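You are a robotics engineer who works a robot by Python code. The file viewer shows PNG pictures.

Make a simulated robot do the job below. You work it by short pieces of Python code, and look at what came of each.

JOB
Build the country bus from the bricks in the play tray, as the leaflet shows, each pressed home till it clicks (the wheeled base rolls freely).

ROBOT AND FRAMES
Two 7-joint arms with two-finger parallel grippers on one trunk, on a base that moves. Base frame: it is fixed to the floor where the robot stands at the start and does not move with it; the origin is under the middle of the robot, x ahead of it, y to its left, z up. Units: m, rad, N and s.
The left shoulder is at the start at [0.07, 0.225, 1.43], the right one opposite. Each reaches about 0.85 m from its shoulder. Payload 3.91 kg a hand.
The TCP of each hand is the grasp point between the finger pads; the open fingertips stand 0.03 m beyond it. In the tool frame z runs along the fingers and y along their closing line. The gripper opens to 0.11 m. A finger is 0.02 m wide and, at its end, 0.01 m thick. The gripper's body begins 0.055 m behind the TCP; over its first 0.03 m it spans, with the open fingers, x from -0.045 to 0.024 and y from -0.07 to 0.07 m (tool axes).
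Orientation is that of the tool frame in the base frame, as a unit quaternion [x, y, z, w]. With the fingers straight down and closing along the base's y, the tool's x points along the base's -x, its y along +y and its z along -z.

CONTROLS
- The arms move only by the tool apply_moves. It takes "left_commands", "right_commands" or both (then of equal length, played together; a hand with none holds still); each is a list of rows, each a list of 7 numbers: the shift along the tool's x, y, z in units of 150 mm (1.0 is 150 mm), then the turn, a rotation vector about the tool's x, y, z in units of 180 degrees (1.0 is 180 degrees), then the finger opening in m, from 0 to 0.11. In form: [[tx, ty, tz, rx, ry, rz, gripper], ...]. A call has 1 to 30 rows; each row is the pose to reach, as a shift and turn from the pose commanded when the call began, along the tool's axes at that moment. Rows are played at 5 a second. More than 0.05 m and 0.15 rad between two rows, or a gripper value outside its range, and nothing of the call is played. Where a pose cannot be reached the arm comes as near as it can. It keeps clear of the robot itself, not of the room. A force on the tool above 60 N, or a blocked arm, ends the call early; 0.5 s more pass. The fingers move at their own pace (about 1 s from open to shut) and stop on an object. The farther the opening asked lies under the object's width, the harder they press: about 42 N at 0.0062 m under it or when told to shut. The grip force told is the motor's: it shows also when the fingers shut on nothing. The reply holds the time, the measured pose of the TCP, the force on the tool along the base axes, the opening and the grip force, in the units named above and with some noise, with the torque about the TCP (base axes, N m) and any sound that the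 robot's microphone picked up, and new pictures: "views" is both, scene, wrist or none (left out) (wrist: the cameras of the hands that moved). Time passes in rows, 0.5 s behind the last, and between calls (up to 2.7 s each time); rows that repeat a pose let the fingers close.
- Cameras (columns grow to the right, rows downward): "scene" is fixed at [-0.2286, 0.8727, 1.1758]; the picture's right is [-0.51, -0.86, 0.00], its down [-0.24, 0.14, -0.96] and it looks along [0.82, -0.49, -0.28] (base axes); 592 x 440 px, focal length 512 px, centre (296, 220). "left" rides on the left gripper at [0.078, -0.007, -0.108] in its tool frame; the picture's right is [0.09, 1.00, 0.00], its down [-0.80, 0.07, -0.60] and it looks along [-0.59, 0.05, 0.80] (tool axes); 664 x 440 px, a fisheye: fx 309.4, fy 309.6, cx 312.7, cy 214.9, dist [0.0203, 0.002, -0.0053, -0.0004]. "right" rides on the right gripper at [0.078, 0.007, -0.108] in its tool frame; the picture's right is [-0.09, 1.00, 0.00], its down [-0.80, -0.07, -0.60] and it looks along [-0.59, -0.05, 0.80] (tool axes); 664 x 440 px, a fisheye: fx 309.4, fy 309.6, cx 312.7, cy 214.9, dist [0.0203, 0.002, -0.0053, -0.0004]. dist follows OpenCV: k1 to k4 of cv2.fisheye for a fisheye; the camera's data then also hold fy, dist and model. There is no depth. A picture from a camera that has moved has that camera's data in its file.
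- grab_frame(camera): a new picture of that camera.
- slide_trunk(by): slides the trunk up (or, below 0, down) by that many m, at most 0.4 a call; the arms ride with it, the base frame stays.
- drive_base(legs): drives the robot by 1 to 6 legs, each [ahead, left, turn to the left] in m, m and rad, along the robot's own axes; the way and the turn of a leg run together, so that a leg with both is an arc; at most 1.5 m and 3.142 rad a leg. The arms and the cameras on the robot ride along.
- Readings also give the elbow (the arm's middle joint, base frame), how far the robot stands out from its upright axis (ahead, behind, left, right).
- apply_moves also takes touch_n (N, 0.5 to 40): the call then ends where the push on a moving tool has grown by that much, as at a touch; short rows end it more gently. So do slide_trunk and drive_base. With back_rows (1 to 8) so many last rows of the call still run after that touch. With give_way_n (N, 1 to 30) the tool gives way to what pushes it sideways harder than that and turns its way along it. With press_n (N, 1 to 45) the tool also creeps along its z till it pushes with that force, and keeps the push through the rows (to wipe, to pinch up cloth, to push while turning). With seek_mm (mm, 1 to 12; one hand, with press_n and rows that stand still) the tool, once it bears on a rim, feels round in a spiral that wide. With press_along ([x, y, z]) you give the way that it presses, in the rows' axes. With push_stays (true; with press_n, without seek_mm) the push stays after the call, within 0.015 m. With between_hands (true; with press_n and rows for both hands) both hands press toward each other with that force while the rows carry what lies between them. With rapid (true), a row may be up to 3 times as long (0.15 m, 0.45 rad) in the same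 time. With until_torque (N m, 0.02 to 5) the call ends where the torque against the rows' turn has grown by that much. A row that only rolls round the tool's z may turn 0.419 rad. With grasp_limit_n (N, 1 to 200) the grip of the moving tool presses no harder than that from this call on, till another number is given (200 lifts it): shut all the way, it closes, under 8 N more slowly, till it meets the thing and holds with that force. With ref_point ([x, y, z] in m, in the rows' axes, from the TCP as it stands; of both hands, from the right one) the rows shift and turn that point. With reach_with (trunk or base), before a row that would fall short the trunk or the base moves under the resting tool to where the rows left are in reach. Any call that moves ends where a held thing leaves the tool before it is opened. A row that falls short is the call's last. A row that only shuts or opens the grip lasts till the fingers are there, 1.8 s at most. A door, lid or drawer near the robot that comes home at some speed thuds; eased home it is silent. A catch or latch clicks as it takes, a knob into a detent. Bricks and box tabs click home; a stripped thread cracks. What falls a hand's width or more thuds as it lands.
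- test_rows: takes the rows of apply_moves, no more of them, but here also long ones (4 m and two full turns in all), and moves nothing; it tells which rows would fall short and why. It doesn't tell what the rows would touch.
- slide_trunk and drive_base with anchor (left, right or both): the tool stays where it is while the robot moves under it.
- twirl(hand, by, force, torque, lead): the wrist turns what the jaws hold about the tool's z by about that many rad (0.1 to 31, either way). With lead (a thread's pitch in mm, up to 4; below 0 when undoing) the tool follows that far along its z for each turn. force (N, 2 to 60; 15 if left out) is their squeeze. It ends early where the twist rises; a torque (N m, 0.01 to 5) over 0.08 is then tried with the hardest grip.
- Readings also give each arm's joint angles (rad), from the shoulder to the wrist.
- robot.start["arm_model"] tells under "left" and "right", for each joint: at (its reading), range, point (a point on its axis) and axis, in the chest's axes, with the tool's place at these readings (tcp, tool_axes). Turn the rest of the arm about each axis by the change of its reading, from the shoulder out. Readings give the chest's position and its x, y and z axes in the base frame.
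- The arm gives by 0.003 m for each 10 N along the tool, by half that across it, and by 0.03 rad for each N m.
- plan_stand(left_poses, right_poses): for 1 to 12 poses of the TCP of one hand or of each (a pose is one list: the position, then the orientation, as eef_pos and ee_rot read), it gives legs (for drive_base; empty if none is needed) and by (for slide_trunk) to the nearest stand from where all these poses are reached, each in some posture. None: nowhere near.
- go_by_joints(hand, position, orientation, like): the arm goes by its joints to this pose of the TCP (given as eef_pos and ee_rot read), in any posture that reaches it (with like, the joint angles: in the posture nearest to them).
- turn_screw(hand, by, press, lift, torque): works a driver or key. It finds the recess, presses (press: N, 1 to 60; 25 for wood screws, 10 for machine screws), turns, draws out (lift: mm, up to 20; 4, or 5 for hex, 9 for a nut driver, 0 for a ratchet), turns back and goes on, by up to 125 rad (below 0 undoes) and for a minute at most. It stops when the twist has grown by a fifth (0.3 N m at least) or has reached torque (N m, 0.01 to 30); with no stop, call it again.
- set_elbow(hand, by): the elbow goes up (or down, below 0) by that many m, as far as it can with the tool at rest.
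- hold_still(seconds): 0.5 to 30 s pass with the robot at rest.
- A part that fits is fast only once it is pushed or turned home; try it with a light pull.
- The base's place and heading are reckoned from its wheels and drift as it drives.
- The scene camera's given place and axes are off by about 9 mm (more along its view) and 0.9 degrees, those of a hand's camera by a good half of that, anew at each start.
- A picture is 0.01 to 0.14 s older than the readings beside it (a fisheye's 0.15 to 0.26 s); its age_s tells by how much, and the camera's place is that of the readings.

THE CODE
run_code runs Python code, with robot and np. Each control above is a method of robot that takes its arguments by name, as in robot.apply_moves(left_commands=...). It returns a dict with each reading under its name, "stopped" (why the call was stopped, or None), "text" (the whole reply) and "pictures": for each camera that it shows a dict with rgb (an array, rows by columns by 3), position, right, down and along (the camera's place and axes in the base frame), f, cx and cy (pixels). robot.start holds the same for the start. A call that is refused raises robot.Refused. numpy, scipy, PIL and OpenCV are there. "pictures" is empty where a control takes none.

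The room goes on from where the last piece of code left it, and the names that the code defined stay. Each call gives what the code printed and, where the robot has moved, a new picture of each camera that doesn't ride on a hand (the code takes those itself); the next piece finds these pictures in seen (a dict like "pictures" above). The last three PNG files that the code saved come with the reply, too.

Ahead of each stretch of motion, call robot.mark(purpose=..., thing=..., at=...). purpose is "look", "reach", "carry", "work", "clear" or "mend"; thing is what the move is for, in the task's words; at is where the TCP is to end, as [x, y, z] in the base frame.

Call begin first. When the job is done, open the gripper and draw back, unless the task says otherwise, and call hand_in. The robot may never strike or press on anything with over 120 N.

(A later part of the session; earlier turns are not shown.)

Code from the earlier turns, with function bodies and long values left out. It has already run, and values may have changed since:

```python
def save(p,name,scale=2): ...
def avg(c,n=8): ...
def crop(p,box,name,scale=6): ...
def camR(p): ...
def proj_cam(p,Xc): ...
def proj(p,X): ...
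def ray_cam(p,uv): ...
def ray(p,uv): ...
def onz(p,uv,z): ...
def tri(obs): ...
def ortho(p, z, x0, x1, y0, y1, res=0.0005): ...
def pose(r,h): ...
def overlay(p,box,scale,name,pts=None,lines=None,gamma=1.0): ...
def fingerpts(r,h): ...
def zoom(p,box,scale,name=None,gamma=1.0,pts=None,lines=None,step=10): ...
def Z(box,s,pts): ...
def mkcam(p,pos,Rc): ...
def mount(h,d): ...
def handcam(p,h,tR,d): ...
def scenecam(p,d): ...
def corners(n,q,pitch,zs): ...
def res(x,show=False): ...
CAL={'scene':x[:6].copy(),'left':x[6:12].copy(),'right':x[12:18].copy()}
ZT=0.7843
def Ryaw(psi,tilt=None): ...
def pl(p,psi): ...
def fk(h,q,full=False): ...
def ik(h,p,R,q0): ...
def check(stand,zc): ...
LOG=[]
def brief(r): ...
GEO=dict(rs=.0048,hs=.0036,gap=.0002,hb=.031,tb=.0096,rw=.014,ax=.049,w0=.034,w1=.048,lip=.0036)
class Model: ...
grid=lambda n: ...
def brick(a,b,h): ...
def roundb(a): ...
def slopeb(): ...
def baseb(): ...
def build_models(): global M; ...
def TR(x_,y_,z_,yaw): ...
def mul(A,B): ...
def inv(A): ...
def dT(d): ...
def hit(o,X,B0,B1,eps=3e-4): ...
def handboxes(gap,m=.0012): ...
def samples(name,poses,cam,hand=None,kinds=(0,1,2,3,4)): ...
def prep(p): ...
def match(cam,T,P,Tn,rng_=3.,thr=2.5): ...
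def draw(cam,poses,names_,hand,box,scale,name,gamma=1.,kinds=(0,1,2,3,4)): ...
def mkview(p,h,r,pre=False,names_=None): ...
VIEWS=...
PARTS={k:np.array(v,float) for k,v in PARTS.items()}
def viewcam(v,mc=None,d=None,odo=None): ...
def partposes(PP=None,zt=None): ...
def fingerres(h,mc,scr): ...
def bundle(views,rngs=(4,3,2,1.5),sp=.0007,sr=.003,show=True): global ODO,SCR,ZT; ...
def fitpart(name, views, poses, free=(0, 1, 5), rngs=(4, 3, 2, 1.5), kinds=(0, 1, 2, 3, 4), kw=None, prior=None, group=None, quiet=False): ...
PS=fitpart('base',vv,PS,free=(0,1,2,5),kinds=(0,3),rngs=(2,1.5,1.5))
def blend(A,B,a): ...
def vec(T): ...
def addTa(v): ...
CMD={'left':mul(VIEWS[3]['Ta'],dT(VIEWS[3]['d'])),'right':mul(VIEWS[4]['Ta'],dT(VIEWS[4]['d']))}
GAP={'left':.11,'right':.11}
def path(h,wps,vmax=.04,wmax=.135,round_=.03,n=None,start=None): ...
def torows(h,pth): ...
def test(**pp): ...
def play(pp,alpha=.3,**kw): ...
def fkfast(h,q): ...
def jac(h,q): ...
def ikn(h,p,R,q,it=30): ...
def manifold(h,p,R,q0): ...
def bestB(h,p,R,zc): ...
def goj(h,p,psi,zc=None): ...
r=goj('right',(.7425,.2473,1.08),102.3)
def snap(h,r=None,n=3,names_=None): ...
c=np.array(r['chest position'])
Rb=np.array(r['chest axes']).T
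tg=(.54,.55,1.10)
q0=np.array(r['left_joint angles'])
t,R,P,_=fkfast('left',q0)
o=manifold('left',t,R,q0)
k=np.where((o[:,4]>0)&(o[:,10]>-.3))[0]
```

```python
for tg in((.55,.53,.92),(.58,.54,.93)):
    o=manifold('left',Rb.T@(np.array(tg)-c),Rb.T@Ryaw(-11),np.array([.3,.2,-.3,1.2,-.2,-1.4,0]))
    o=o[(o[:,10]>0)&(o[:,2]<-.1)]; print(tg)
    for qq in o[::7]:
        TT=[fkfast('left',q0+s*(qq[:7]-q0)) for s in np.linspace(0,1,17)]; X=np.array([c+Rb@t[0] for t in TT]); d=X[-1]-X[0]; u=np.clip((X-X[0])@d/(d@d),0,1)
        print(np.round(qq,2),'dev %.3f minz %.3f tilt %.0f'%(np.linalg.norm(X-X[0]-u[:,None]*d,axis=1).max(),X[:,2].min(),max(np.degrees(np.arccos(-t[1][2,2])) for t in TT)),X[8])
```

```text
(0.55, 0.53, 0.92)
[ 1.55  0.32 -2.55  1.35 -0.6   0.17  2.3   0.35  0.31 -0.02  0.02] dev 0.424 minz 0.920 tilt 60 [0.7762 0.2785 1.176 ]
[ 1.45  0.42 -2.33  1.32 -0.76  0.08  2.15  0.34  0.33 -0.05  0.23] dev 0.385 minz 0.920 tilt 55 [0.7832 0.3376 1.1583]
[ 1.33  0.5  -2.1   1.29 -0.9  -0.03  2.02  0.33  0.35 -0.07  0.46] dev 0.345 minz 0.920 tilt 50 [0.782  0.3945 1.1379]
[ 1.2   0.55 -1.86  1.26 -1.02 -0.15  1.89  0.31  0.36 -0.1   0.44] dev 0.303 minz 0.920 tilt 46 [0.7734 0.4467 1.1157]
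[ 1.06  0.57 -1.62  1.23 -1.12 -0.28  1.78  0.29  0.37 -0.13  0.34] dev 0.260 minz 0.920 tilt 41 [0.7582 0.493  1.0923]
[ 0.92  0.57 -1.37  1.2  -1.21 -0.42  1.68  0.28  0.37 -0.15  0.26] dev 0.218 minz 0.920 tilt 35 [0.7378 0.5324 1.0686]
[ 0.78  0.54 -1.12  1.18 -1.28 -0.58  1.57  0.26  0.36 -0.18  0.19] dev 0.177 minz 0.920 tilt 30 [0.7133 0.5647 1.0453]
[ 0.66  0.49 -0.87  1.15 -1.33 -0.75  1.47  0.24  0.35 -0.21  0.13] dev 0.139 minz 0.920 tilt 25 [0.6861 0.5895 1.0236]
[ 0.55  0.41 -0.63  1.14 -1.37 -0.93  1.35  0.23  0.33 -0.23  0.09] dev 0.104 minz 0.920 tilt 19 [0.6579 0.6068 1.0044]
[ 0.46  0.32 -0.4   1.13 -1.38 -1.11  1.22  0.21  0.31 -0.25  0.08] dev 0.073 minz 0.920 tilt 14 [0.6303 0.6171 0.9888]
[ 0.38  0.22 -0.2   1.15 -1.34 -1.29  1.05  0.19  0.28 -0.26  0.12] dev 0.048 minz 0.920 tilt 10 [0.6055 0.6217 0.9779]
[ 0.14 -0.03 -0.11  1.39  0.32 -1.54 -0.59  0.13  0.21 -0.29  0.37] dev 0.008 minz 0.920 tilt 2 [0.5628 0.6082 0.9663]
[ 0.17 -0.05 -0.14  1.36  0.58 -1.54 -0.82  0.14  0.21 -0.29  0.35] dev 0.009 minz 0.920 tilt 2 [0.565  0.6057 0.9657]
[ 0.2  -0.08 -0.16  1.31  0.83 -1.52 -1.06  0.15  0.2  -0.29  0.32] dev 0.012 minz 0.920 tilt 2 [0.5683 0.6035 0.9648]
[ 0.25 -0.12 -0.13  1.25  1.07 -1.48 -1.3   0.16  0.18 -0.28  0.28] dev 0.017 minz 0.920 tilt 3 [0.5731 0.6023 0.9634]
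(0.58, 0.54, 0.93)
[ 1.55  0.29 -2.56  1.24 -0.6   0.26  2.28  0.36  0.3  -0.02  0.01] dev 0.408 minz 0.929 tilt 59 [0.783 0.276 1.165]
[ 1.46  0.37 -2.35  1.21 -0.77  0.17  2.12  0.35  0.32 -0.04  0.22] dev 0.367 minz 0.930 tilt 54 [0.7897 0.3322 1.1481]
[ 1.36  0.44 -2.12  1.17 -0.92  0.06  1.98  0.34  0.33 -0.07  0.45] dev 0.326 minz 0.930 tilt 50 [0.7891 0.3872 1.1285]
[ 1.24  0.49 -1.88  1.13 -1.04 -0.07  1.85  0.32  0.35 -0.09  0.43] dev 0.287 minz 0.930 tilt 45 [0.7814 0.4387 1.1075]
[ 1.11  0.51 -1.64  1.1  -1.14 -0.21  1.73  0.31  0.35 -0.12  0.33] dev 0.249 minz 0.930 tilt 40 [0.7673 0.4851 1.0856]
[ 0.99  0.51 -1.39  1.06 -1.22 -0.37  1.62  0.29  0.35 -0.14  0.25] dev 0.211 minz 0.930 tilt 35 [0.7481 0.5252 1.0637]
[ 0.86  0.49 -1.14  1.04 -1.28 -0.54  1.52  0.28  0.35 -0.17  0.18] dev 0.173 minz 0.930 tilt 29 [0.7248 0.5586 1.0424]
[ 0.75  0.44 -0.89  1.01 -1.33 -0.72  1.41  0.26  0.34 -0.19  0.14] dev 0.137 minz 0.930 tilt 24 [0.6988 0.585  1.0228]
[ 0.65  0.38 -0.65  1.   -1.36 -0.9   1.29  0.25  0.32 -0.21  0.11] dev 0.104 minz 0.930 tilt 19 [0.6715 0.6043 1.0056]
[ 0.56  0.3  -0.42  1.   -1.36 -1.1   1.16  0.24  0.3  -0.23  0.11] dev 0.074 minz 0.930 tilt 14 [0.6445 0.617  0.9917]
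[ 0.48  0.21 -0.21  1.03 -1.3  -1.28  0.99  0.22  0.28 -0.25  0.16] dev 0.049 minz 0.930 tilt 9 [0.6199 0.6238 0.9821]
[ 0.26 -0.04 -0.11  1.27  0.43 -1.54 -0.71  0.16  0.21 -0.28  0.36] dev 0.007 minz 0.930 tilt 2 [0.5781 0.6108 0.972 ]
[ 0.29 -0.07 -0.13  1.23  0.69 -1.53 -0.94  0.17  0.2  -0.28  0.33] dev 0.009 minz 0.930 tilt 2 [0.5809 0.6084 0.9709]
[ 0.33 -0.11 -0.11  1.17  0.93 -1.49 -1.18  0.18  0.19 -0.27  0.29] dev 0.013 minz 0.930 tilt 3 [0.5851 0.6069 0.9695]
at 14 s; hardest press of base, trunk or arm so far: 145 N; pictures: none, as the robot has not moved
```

```python
tg=(.55,.53,.92); P_=pl(tg,-11)
robot.mark(purpose='reach',thing='blue brick',at=list(tg))
r=robot.go_by_joints(hand='left',position=P_[:3],orientation=P_[3:],like=[0.60,0.45,-0.75,1.145,-1.35,-0.84,1.41]); LOG.append(r); brief(r); print(r['text'].split('chest axes')[1])
CMD['left']=(np.array(tg),Ryaw(-11))
q=r['left_joint angles']
if not r['stopped'] and q[4]<-1.0 and q[1]>.2:
    r=robot.set_elbow(hand='left',by=0.15); LOG.append(r); print(r['text'])
```

```text
t=17.6 stopped=None
 left p=[0.5506 0.5302 0.9203] ypr=[-10.9  -0.2  -0.3] F=[-0.1, -0.2, -0.4] gap=0.1099 grip=0.0 q=[0.581, 0.459, -0.737, 1.175, -1.36, -0.845, 1.421]
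 right p=[0.7427 0.2469 1.0796] ypr=[102.3  -0.5   0.2] F=[0.1, 1.1, -0.3] gap=0.1100 grip=0.0 q=[1.606, 0.126, -2.131, 0.852, -1.155, 0.384, 0.784]
: [[0.9801, 0.1985, 0.0099], [-0.1985, 0.9801, -0.0006], [-0.0099, -0.0014, 1.0]]
hardest press of base, trunk or arm so far: 145 N
stops so far: 1
time: 19.7
left_eef_pos: [0.5513, 0.5285, 0.9195]
left_ee_rot: [0.095, 0.995, 0.001, 0.001]
left_ft_force: [-0.8, -0.4, -0.2]
left_torque: [0.04, -0.03, -0.01]
left_finger_gap: 0.1099
left_gripper_force: 0.1
left_joint angles: [1.319, 0.517, -2.072, 1.318, -0.92, -0.059, 2.016]
left_elbow: [0.3792, 0.6637, 1.3534]
right_eef_pos: [0.7428, 0.2466, 1.0798]
right_ee_rot: [0.779, -0.627, 0.002, -0.004]
right_ft_force: [-0.3, -0.2, -1.1]
right_torque: [-0.01, 0.0, -0.03]
right_finger_gap: 0.11
right_gripper_force: 0.1
right_joint angles: [1.609, 0.127, -2.129, 0.857, -1.159, 0.384, 0.785]
right_elbow: [0.5355, 0.0741, 1.4299]
trunk travel left (down, up): [-0.926, 0.014]
robot x, y, heading: [0.1225, 0.2448, 0.198]
stands out: [0.675, 0.268, 0.439, 0.327]
chest position: [0.1123, 0.2437, 1.4325]
chest axes: [[0.9801, 0.1985, 0.0097], [-0.1985, 0.9801, -0.0003], [-0.0095, -0.0017, 1.0]]
hardest press of base, trunk or arm so far: 145 N
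stops so far: 1
at 20 s; hardest press of base, trunk or arm so far: 145 N; pictures: scene
```

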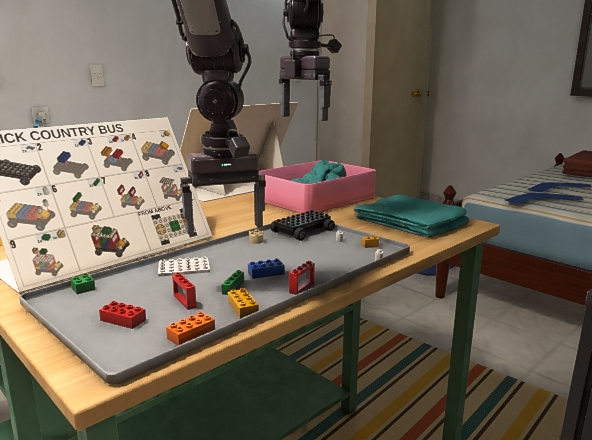

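```python
robot.mark(purpose='reach',thing='wheeled base',at=[.744,.247,.91])
r=robot.slide_trunk(by=-0.17,anchor='left'); LOG.append(r); print(r['text'])
vL=snap('left'); vR=snap('right'); VIEWS+=[vL,vR]
save(vL['p'],'a.png'); save(vR['p'],'b.png')
```

```text
time: 23.1
left_eef_pos: [0.5506, 0.5297, 0.9202]
left_ee_rot: [0.095, 0.995, 0.001, 0.001]
left_ft_force: [-0.7, -0.5, -1.3]
left_torque: [0.01, 0.04, 0.02]
left_finger_gap: 0.1099
left_gripper_force: 0.1
left_joint angles: [1.644, 0.695, -1.95, 1.674, -1.239, 0.026, 2.152]
left_elbow: [0.3526, 0.7015, 1.2733]
right_eef_pos: [0.7427, 0.247, 0.9113]
right_ee_rot: [0.779, -0.627, 0.001, -0.003]
right_ft_force: [0.4, 0.0, -0.3]
right_torque: [0.02, 0.0, 0.0]
right_finger_gap: 0.11
right_gripper_force: 0.1
right_joint angles: [1.614, 0.129, -2.15, 0.874, -1.138, 0.394, 0.805]
right_elbow: [0.5364, 0.078, 1.2671]
trunk travel left (down, up): [-0.756, 0.184]
robot x, y, heading: [0.1225, 0.2448, 0.198]
stands out: [0.675, 0.268, 0.48, 0.328]
chest position: [0.1128, 0.2425, 1.2635]
chest axes: [[0.9801, 0.1985, 0.0099], [-0.1985, 0.9801, -0.0006], [-0.0098, -0.0014, 1.0]]
hardest press of base, trunk or arm so far: 145 N
stops so far: 1
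at 23 s; hardest press of base, trunk or arm so far: 145 N; pictures: scene, a.png, b.png
```

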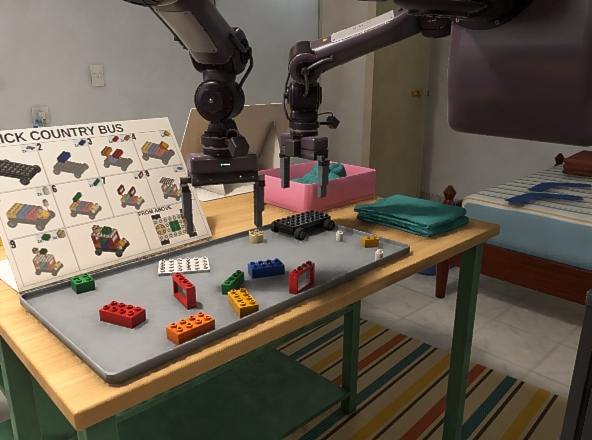

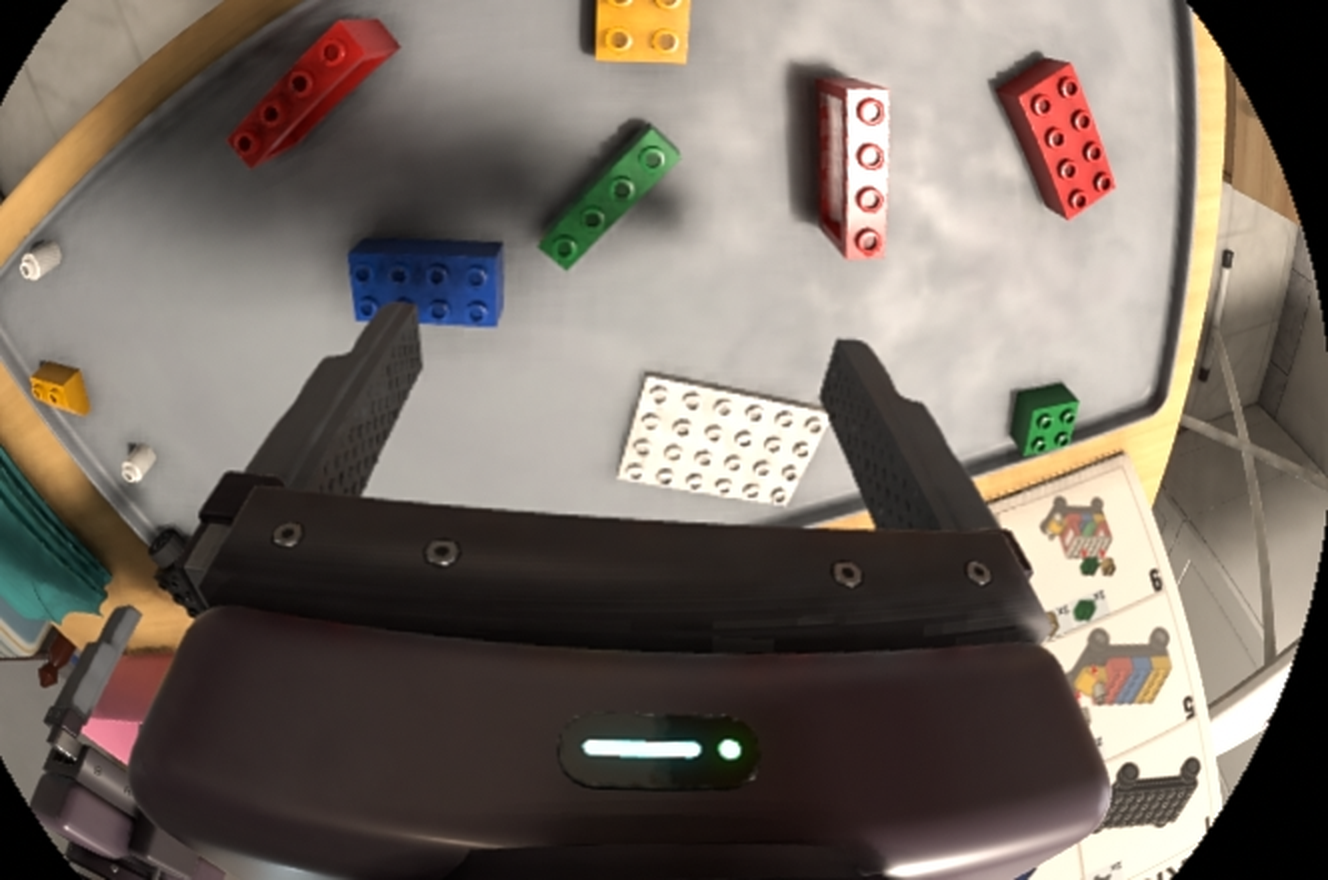

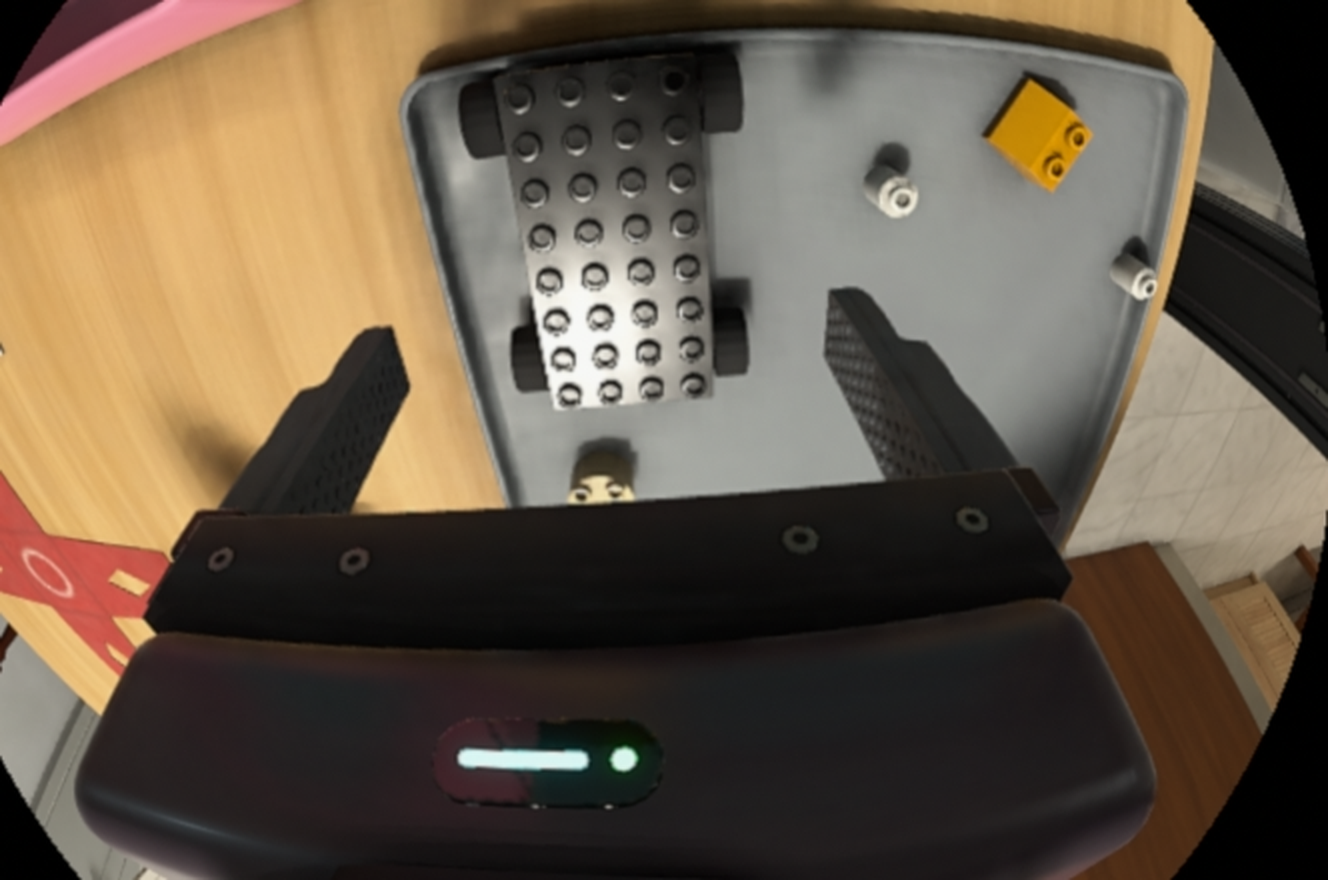

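```python
bundle(VIEWS,rngs=(4,2,1.5),sp=.0005,sr=.002)
for n in PARTS: print(n,PARTS[n])
T0=PS['base']; PS=partposes(); PS['base']=T0
vv=[viewcam(VIEWS[i]) for i in(4,5,7)]
PS=fitpart('base',vv,PS,free=(0,1,2,5),kinds=(0,3),rngs=(3,2,1.5,1.5))
draw(vv[2][0],PS,['base'],vv[2][1],None,6,'a.png',.5)
draw(vv[2][0],PS,['slope','wh1','wh2'],vv[2][1],None,8,'b.png',.8)
```

```text
left 1331 med px 0.23 d [-0.0397 -0.339  -0.6268] [-0.3404  0.4454  0.1126]
right 1052 med px 0.26 d [0.2423 0.1645 0.1721] [0.9103 1.2878 0.2562]
left 1307 med px 0.23 d [-0.1216  0.235  -0.0146] [-1.1427 -0.2855 -1.4053]
left 1039 med px 0.23 d [ 0.3823 -0.0337 -0.1836] [ 1.6849  2.1508 -0.088 ]
right 1190 med px 0.22 d [-0.0746 -0.0604  0.2134] [-1.5502  1.3661  0.5305]
right 426 med px 0.26 d [ 0.0318  0.5772 -0.7052] [-3.492  -2.4693 -0.2082]
left 1216 med px 0.23 d [-0.3309  0.4249  0.37  ] [ 0.431  -2.0065 -0.2613]
right 228 med px 0.33 d [ 0.2736 -0.4016  0.7841] [ 2.5087  0.549  -0.368 ]
cost 370.879165579342 MC {'left': array([-0.0001, -0.0015, -0.0021,  0.0008,  0.0077, -0.0015]), 'right': array([-0.0075,  0.0035,  0.0016,  0.0067, -0.0027, -0.0047])} ZT 0.7817963482061074 ODO [0.0031 0.0027 0.0005]
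blue [  0.5624   0.4438 -10.8558]
yellow [  0.4527   0.5456 -97.4033]
orange [ 0.4163  0.6471 14.0597]
red [  0.5121   0.7219 -55.2997]
green14 [ 0.5356  0.5241 40.6341]
win1 [ 0.4727  0.4196 27.5531]
win2 [  0.5257   0.6178 -87.832 ]
plate [   0.6678    0.568  -108.3962]
green22 [  0.6652   0.7531 -83.0594]
tan [ 0.7353  0.3752 -1.3104]
wh1 [ 0.6435  0.2136 -0.1479]
wh2 [0.5032 0.2169 0.4126]
slope [  0.5862   0.1732 -20.4079]
base [  0.7396   0.2528 -78.    ]
base n 1477 med px 0.42 pos [0.7438 0.2477 0.8127] ypr [-76.8   0.   -0. ] sd [0.1  0.06 0.19 1.53]
at 23 s; hardest press of base, trunk or arm so far: 145 N; pictures: a.png, b.png
```

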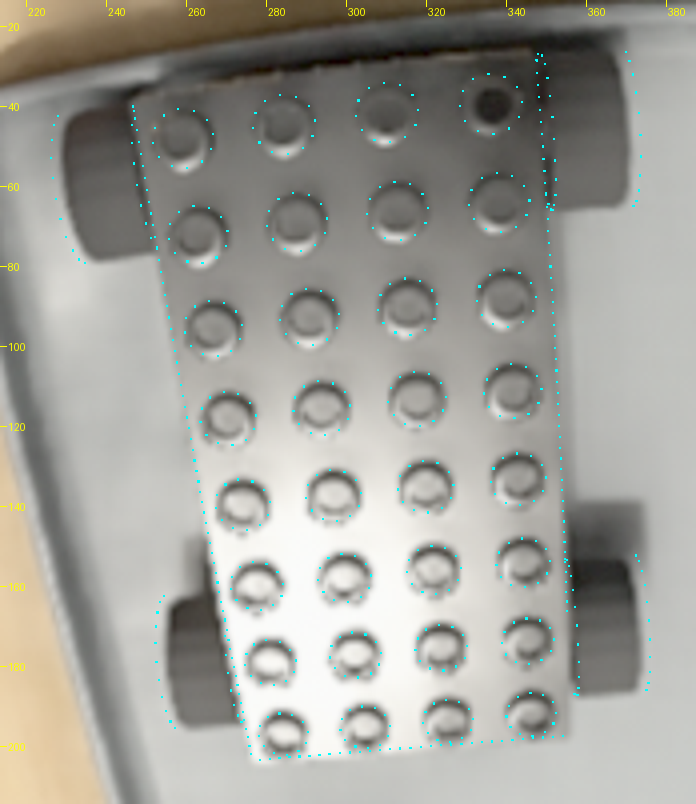

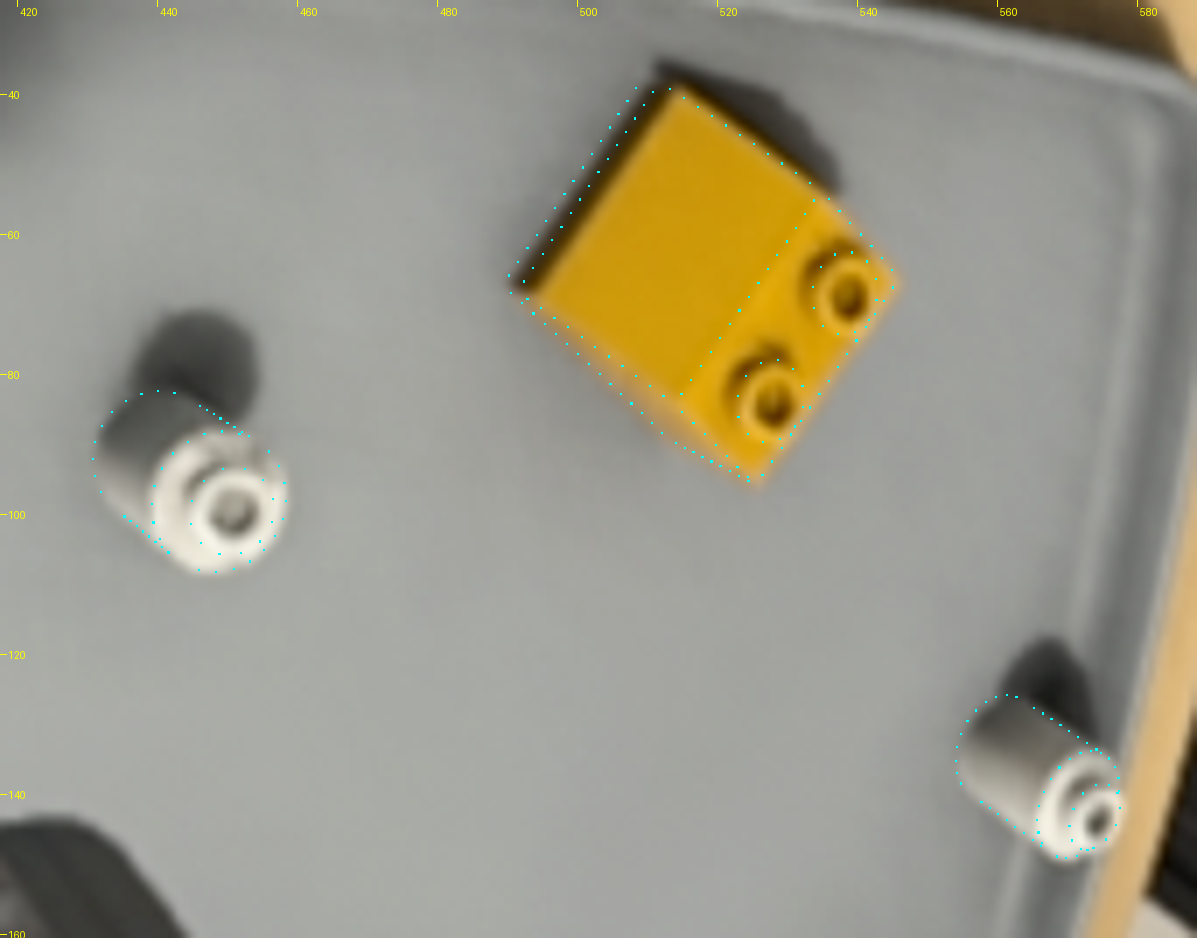

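```python
GEO.update(w1=.046,w0=.034,rw=.0135,hb=.0305); build_models()
CMD['right']=mul(vR['Ta'],dT(vR['d'])); CMD['left']=blend(mul(vL['Ta'],dT(vL['d'])),CMD['left'],.5)
c=np.array(r['chest position']); Rb=np.array(r['chest axes']).T
g=np.array([.7438,.2477,.831]); Rg=Ryaw(103.2)
pR=path('right',[(g+[0,0,.035],Rg,.082),(g,Rg,.082)],vmax=.025)+[(g,Rg,.05)]*2
test(right=pR)
robot.mark(purpose='reach',thing='wheeled base',at=list(g))
r=play({'right':pR},grasp_limit_n=25)
v=snap('right'); save(v['p'],'a.png')
```

```text
every row is in reach
right rows 8 err mm [-0.9  0.6 -0.6] mrad [ 0.9  4.4 -2.2]
t=26.1 stopped=None
 left p=[0.55   0.5295 0.9185] ypr=[-11.   -0.    0.2] F=[-1.3, 1.1, -0.2] gap=0.1099 grip=0.1 q=[1.642, 0.693, -1.951, 1.672, -1.237, 0.026, 2.152]
 right p=[0.7429 0.2483 0.8304] ypr=[103.1   0.3   0.1] F=[1.4, -0.1, 2.6] gap=0.0629 grip=23.8 q=[1.422, 0.009, -2.229, 0.604, -1.044, 0.44, 0.733]
  | right joints allow a turn about the tool's z of: [2.793, -4.014]
  | chest position: [0.1128, 0.2427, 1.2635]
at 26 s; hardest press of base, trunk or arm so far: 145 N; pictures: scene, a.png
```

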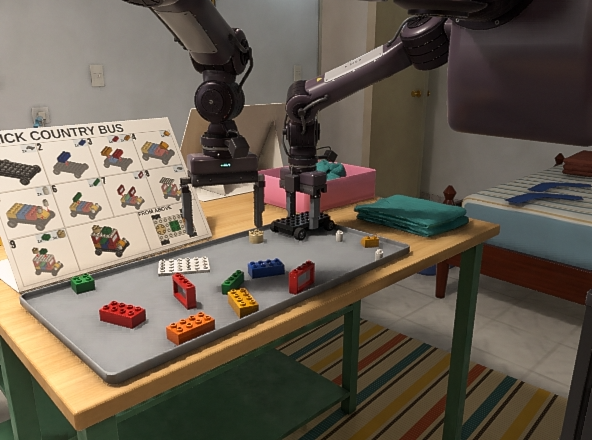

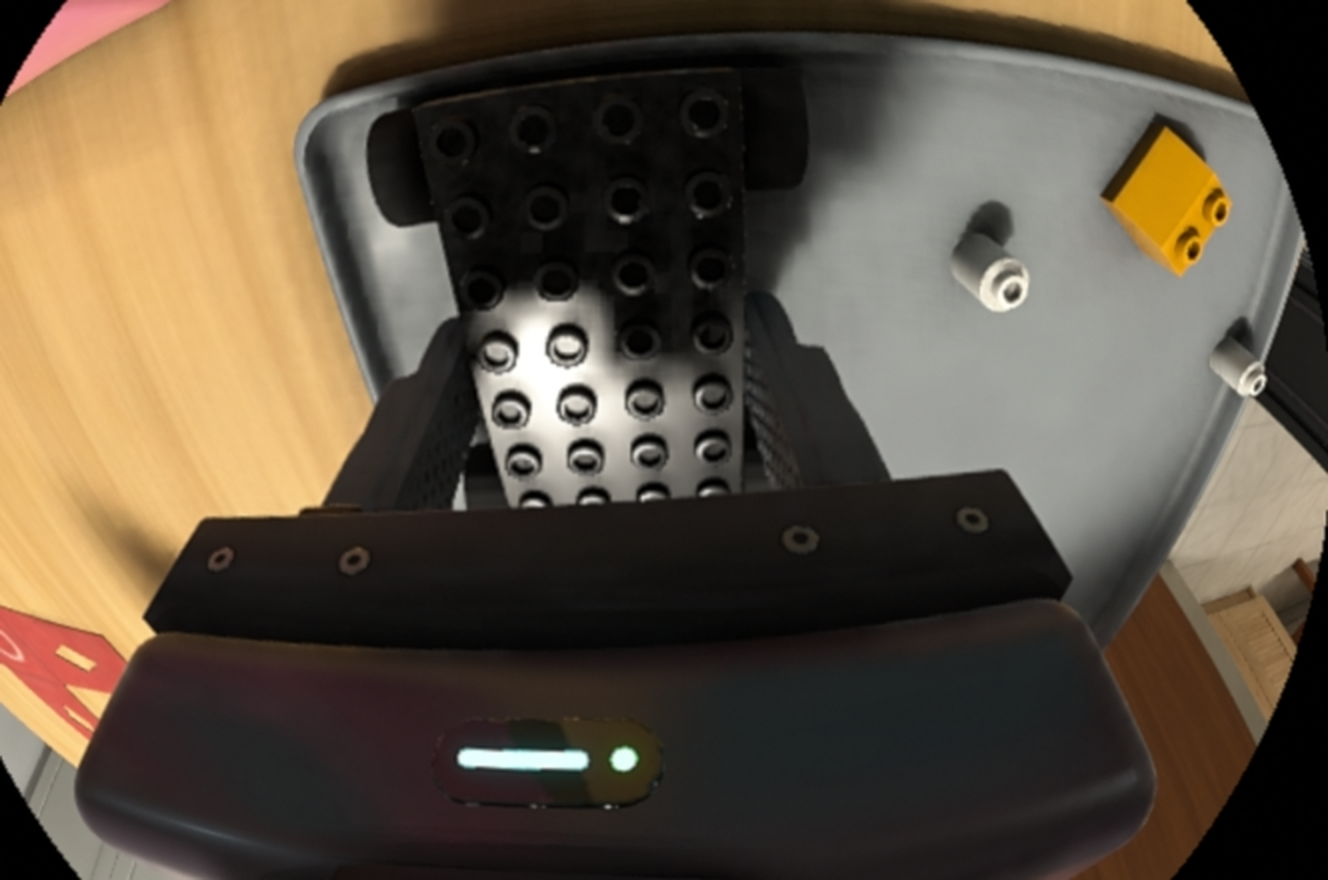

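```python
VIEWS.append(v); v['names']=['wh1','wh2','slope']
a=CMD['right'][0].copy(); b=np.array([.603,.314,.8312]); Rg=Ryaw(102)
pR=path('right',[(a+[0,0,.04],CMD['right'][1],.05),(b+[0,0,.04],Rg,.05),(b,Rg,.05)],vmax=.03,round_=.02)
test(right=pR)
robot.mark(purpose='carry',thing='wheeled base',at=list(b))
r=play({'right':pR})
v=snap('right'); save(v['p'],'a.png')
```

```text
every row is in reach
right rows 10 err mm [-1.5 -0.7  0.1] mrad [-8.1  9.1  1.6]
t=28.7 stopped=None
 left p=[0.5499 0.5295 0.9186] ypr=[-11.   -0.1   0.1] F=[0.2, -0.4, -0.5] gap=0.1099 grip=0.0 q=[1.637, 0.691, -1.953, 1.669, -1.232, 0.024, 2.15]
 right p=[0.6015 0.3133 0.8313] ypr=[102.1   0.5  -0.5] F=[0.4, -0.1, -1.2] gap=0.0629 grip=23.9 q=[1.457, 0.133, -2.03, 1.258, -1.098, 0.049, 1.148]
  | right joints allow a turn about the tool's z of: [2.094, -4.538]
  | chest position: [0.1135, 0.2444, 1.2669]
at 29 s; hardest press of base, trunk or arm so far: 145 N; pictures: scene, a.png
```

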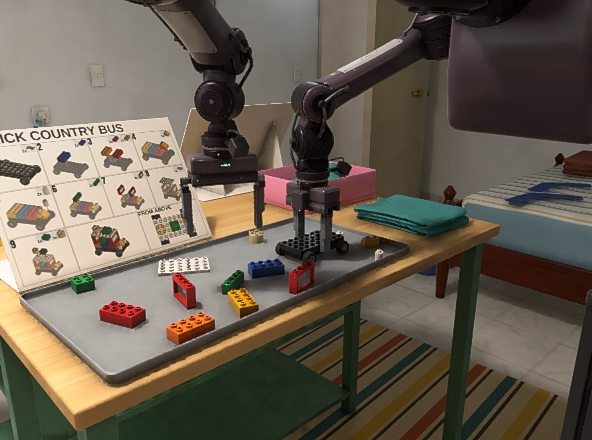

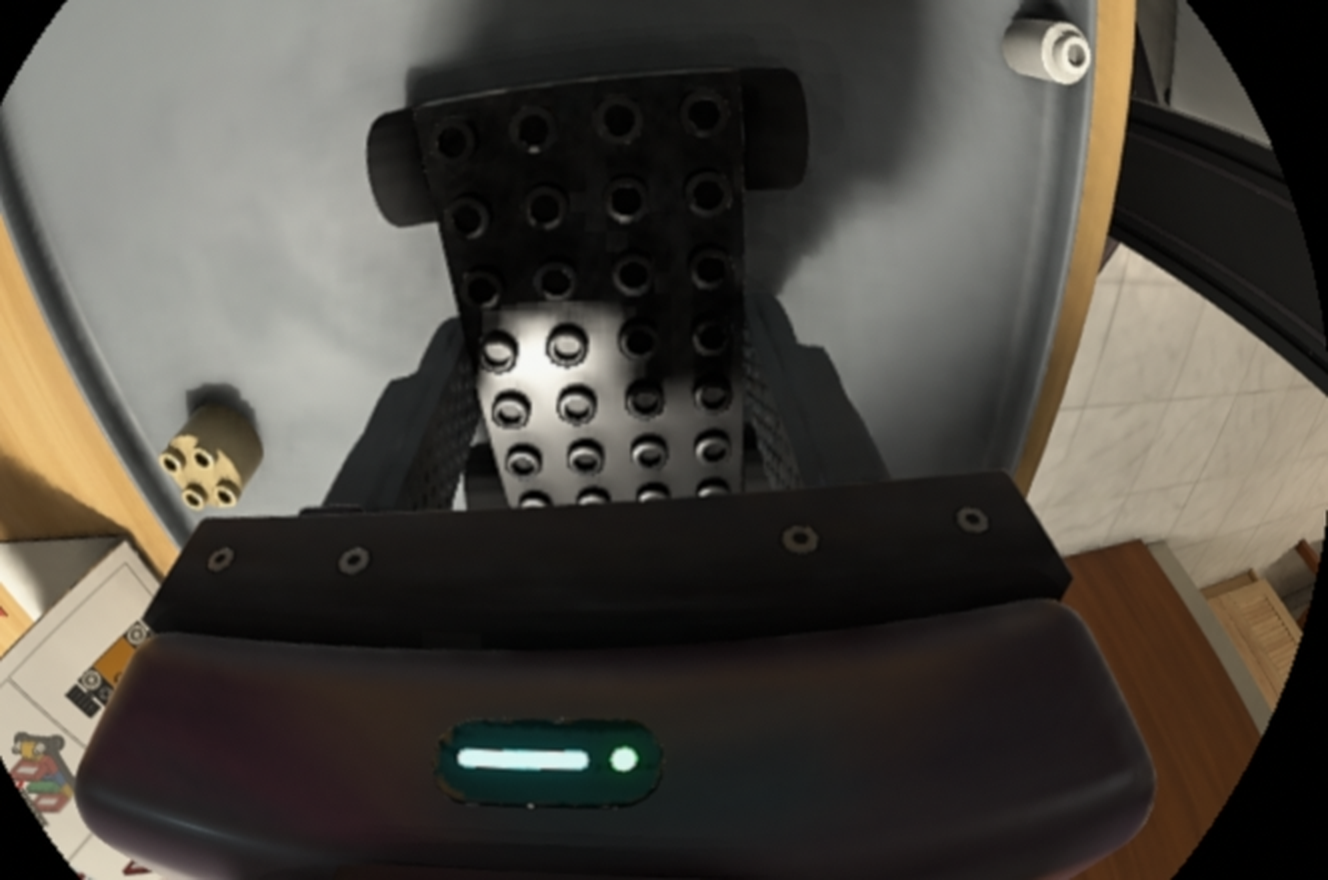

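```python
VIEWS.append(v); v['names']=['wh2','tan']
PS.update({k:T for k,T in partposes().items() if k!='base'})
PS['base']=TR(.6018,.3135,ZT+GEO['hb'],-78)
def clearance(T,gap,skip=(),PSx=None):
    PSx=PSx or PS; g=gap/2; pts=[]
    for s in(-1,1):
        for z in np.linspace(.03,-.05,21):
            th=.010 if z>.005 else .016
            pts+=[[x_,s*(g+y_),z] for x_ in np.linspace(-.01,.01,7) for y_ in np.linspace(0,th,4)]
    X=T[0]+np.array(pts)@T[1].T; out={}
    for n,Tp in PSx.items():
        if n in skip: continue
        Y=(X-Tp[0])@Tp[1]; B0,B1=M[n].B0.copy(),M[n].B1.copy()
        if M[n].cyl: B0[0,:2]/=.75;B1[0,:2]/=.75
        d=np.linalg.norm(np.maximum(0,np.maximum(B0[None]-Y[:,None],Y[:,None]-B1[None])),axis=2).min()
        if d<.025: out[n]=round(d*1000,1)
    return out
def yawof(T): return np.degrees(np.arctan2(T[1][1,0],T[1][0,0]))
def hold(h,n,gap=None): return [(CMD[h][0],CMD[h][1],GAP[h] if gap is None else gap)]*n
def pad(p,n): return p+[p[-1]]*(n-len(p))
a=CMD['right'][0].copy(); Rr=CMD['right'][1]
GAP['right']=.078
pR=hold('right',1,.078)+path('right',[(a+[0,0,.06],Rr,.078),(np.array([.61,.10,.915]),Ryaw(140),.06)],vmax=.035,round_=.03)
g=PS['blue'][0]+[0,0,.033]; Rg=Ryaw(yawof(PS['blue'])); print(clearance((g,Rg),.076))
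pL=hold('left',5)+path('left',[(g+[0,0,.055],Rg,.076),(g,Rg,.076)],vmax=.025,round_=.025)
N=max(len(pL),len(pR)); pL=pad(pL,N); pR=pad(pR,N)
test(left=pL,right=pR)
robot.mark(purpose='reach',thing='blue brick',at=list(g))
r=play({'left':pL,'right':pR})
vL=snap('left'); vR=snap('right')
cam,hand=viewcam(vL); draw(cam,PS,['blue','base','green14'],hand,(60,60,560,290),3,'a.png',.7)
```

```text
{'blue': np.float64(6.2), 'green14': np.float64(8.9), 'base': np.float64(18.2)}
every row is in reach
left rows 14 err mm [-0.2 -1.8  0.2] mrad [ 0.2  2.  -2.9]
right rows 14 err mm [-0.7 -0.9  0.3] mrad [ 2.1  5.6 -4.2]
t=33.0 stopped=None
 left p=[0.5622 0.442  0.815 ] ypr=[-11.    0.1   0. ] F=[-0.3, -0.3, 3.0] gap=0.0760 grip=0.1 q=[1.41, 0.384, -2.0, 1.417, -1.07, -0.066, 2.227]
 right p=[0.6093 0.0991 0.9153] ypr=[139.8   0.3   0.1] F=[-0.5, 0.5, -0.8] gap=0.0594 grip=0.1 q=[1.798, 0.794, -2.19, 1.798, -1.1, 0.07, 0.297]
  | left joints allow a turn about the tool's z of: [5.585, -0.873]
  | right joints allow a turn about the tool's z of: [2.793, -3.316]
  | chest position: [0.1128, 0.2409, 1.2674]
at 33 s; hardest press of base, trunk or arm so far: 145 N; pictures: scene, a.png
```

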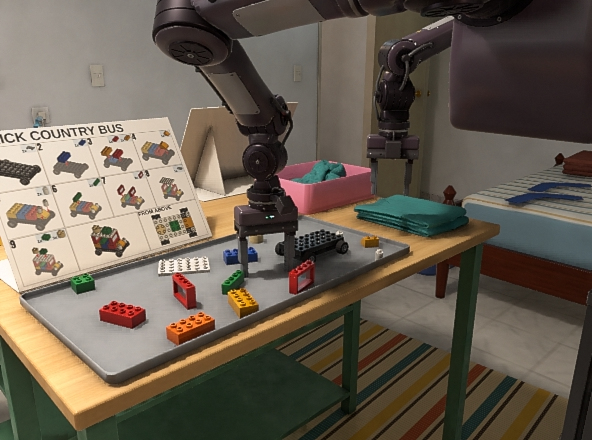

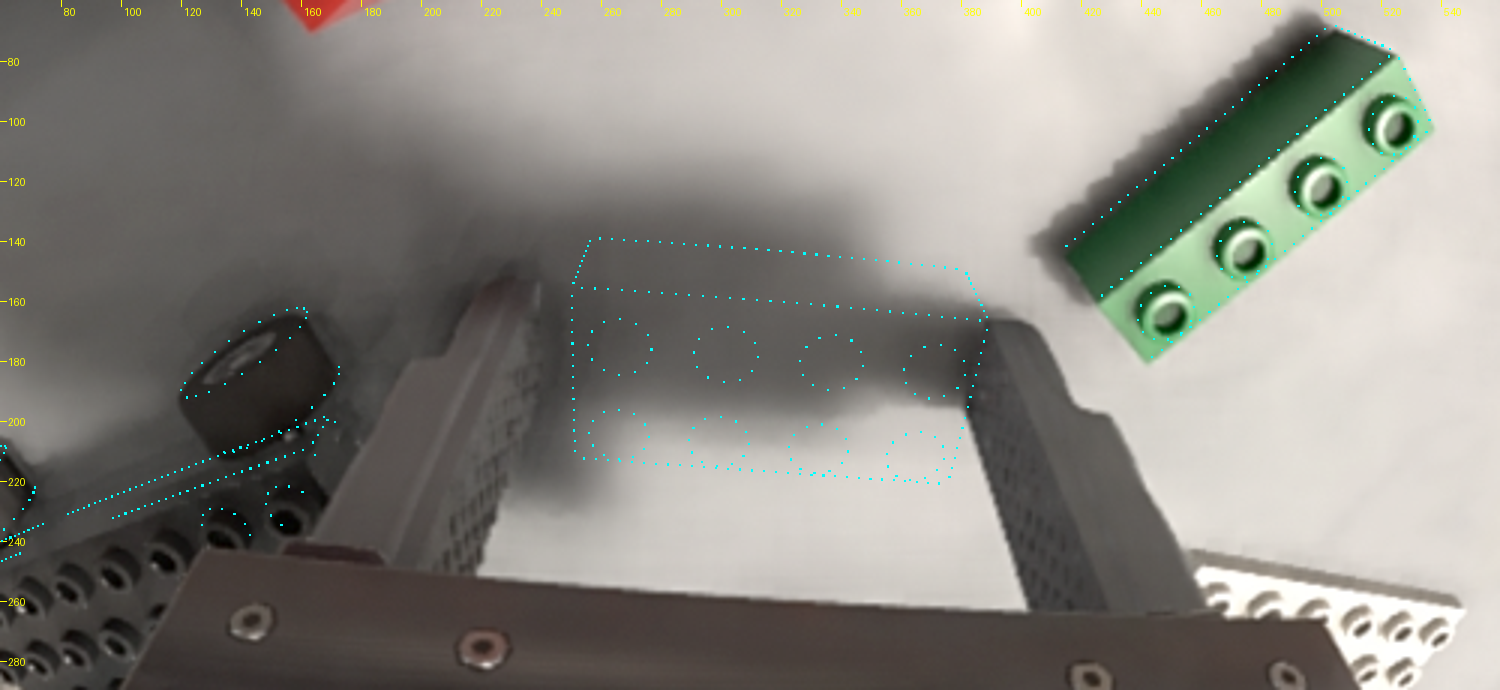

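```python
print(r['text'])
for a_,b_,c_ in pL: print(a_,round(c_,4))
S3=avg('scene',4); cS3=scenecam(S3,CAL['scene'])
zoom(S3,(150,205,420,320),6,'a.png',gamma=.8)
save(vL['p'],'b.png'); save(vR['p'],'c.png')
```

```text
time: 33.0
left_eef_pos: [0.5622, 0.442, 0.815]
left_ee_rot: [0.096, 0.995, 0.0, -0.001]
left_ft_force: [-0.3, -0.3, 3.0]
left_torque: [-0.12, 0.05, -0.03]
left_finger_gap: 0.076
left_gripper_force: 0.1
left_joint angles: [1.41, 0.384, -2.0, 1.417, -1.07, -0.066, 2.227]
left_elbow: [0.404, 0.6289, 1.2138]
right_eef_pos: [0.6093, 0.0991, 0.9153]
right_ee_rot: [0.939, -0.344, -0.003, 0.0]
right_ft_force: [-0.5, 0.5, -0.8]
right_torque: [0.01, -0.01, 0.0]
right_finger_gap: 0.0594
right_gripper_force: 0.1
right_joint angles: [1.798, 0.794, -2.19, 1.798, -1.1, 0.07, 0.297]
right_elbow: [0.492, -0.1145, 1.3056]
left joints allow a turn about the tool's z of: [5.585, -0.873]
right joints allow a turn about the tool's z of: [2.793, -3.316]
trunk travel left (down, up): [-0.76, 0.18]
robot x, y, heading: [0.1225, 0.2448, 0.198]
stands out: [0.526, 0.268, 0.398, 0.509]
chest position: [0.1128, 0.2409, 1.2674]
chest axes: [[0.9801, 0.1984, 0.0107], [-0.1985, 0.9801, 0.0007], [-0.0104, -0.0028, 0.9999]]
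hardest press of base, trunk or arm so far: 145 N
stops so far: 1
[0.5504 0.5297 0.9204] 0.11
[0.5504 0.5297 0.9204] 0.11
[0.5504 0.5297 0.9204] 0.11
[0.5504 0.5297 0.9204] 0.11
[0.5504 0.5297 0.9204] 0.11
[0.551  0.5251 0.9177] 0.1082
[0.5529 0.5113 0.9095] 0.1027
[0.5555 0.4928 0.8986] 0.0954
[0.5581 0.4743 0.8878] 0.0881
[0.5606 0.4565 0.8759] 0.081
[0.5621 0.4455 0.8578] 0.0767
[0.5624 0.4438 0.8364] 0.076
[0.5624 0.4438 0.8202] 0.076
[0.5624 0.4438 0.8148] 0.076
at 33 s; hardest press of base, trunk or arm so far: 145 N; pictures: a.png, b.png, c.png
```

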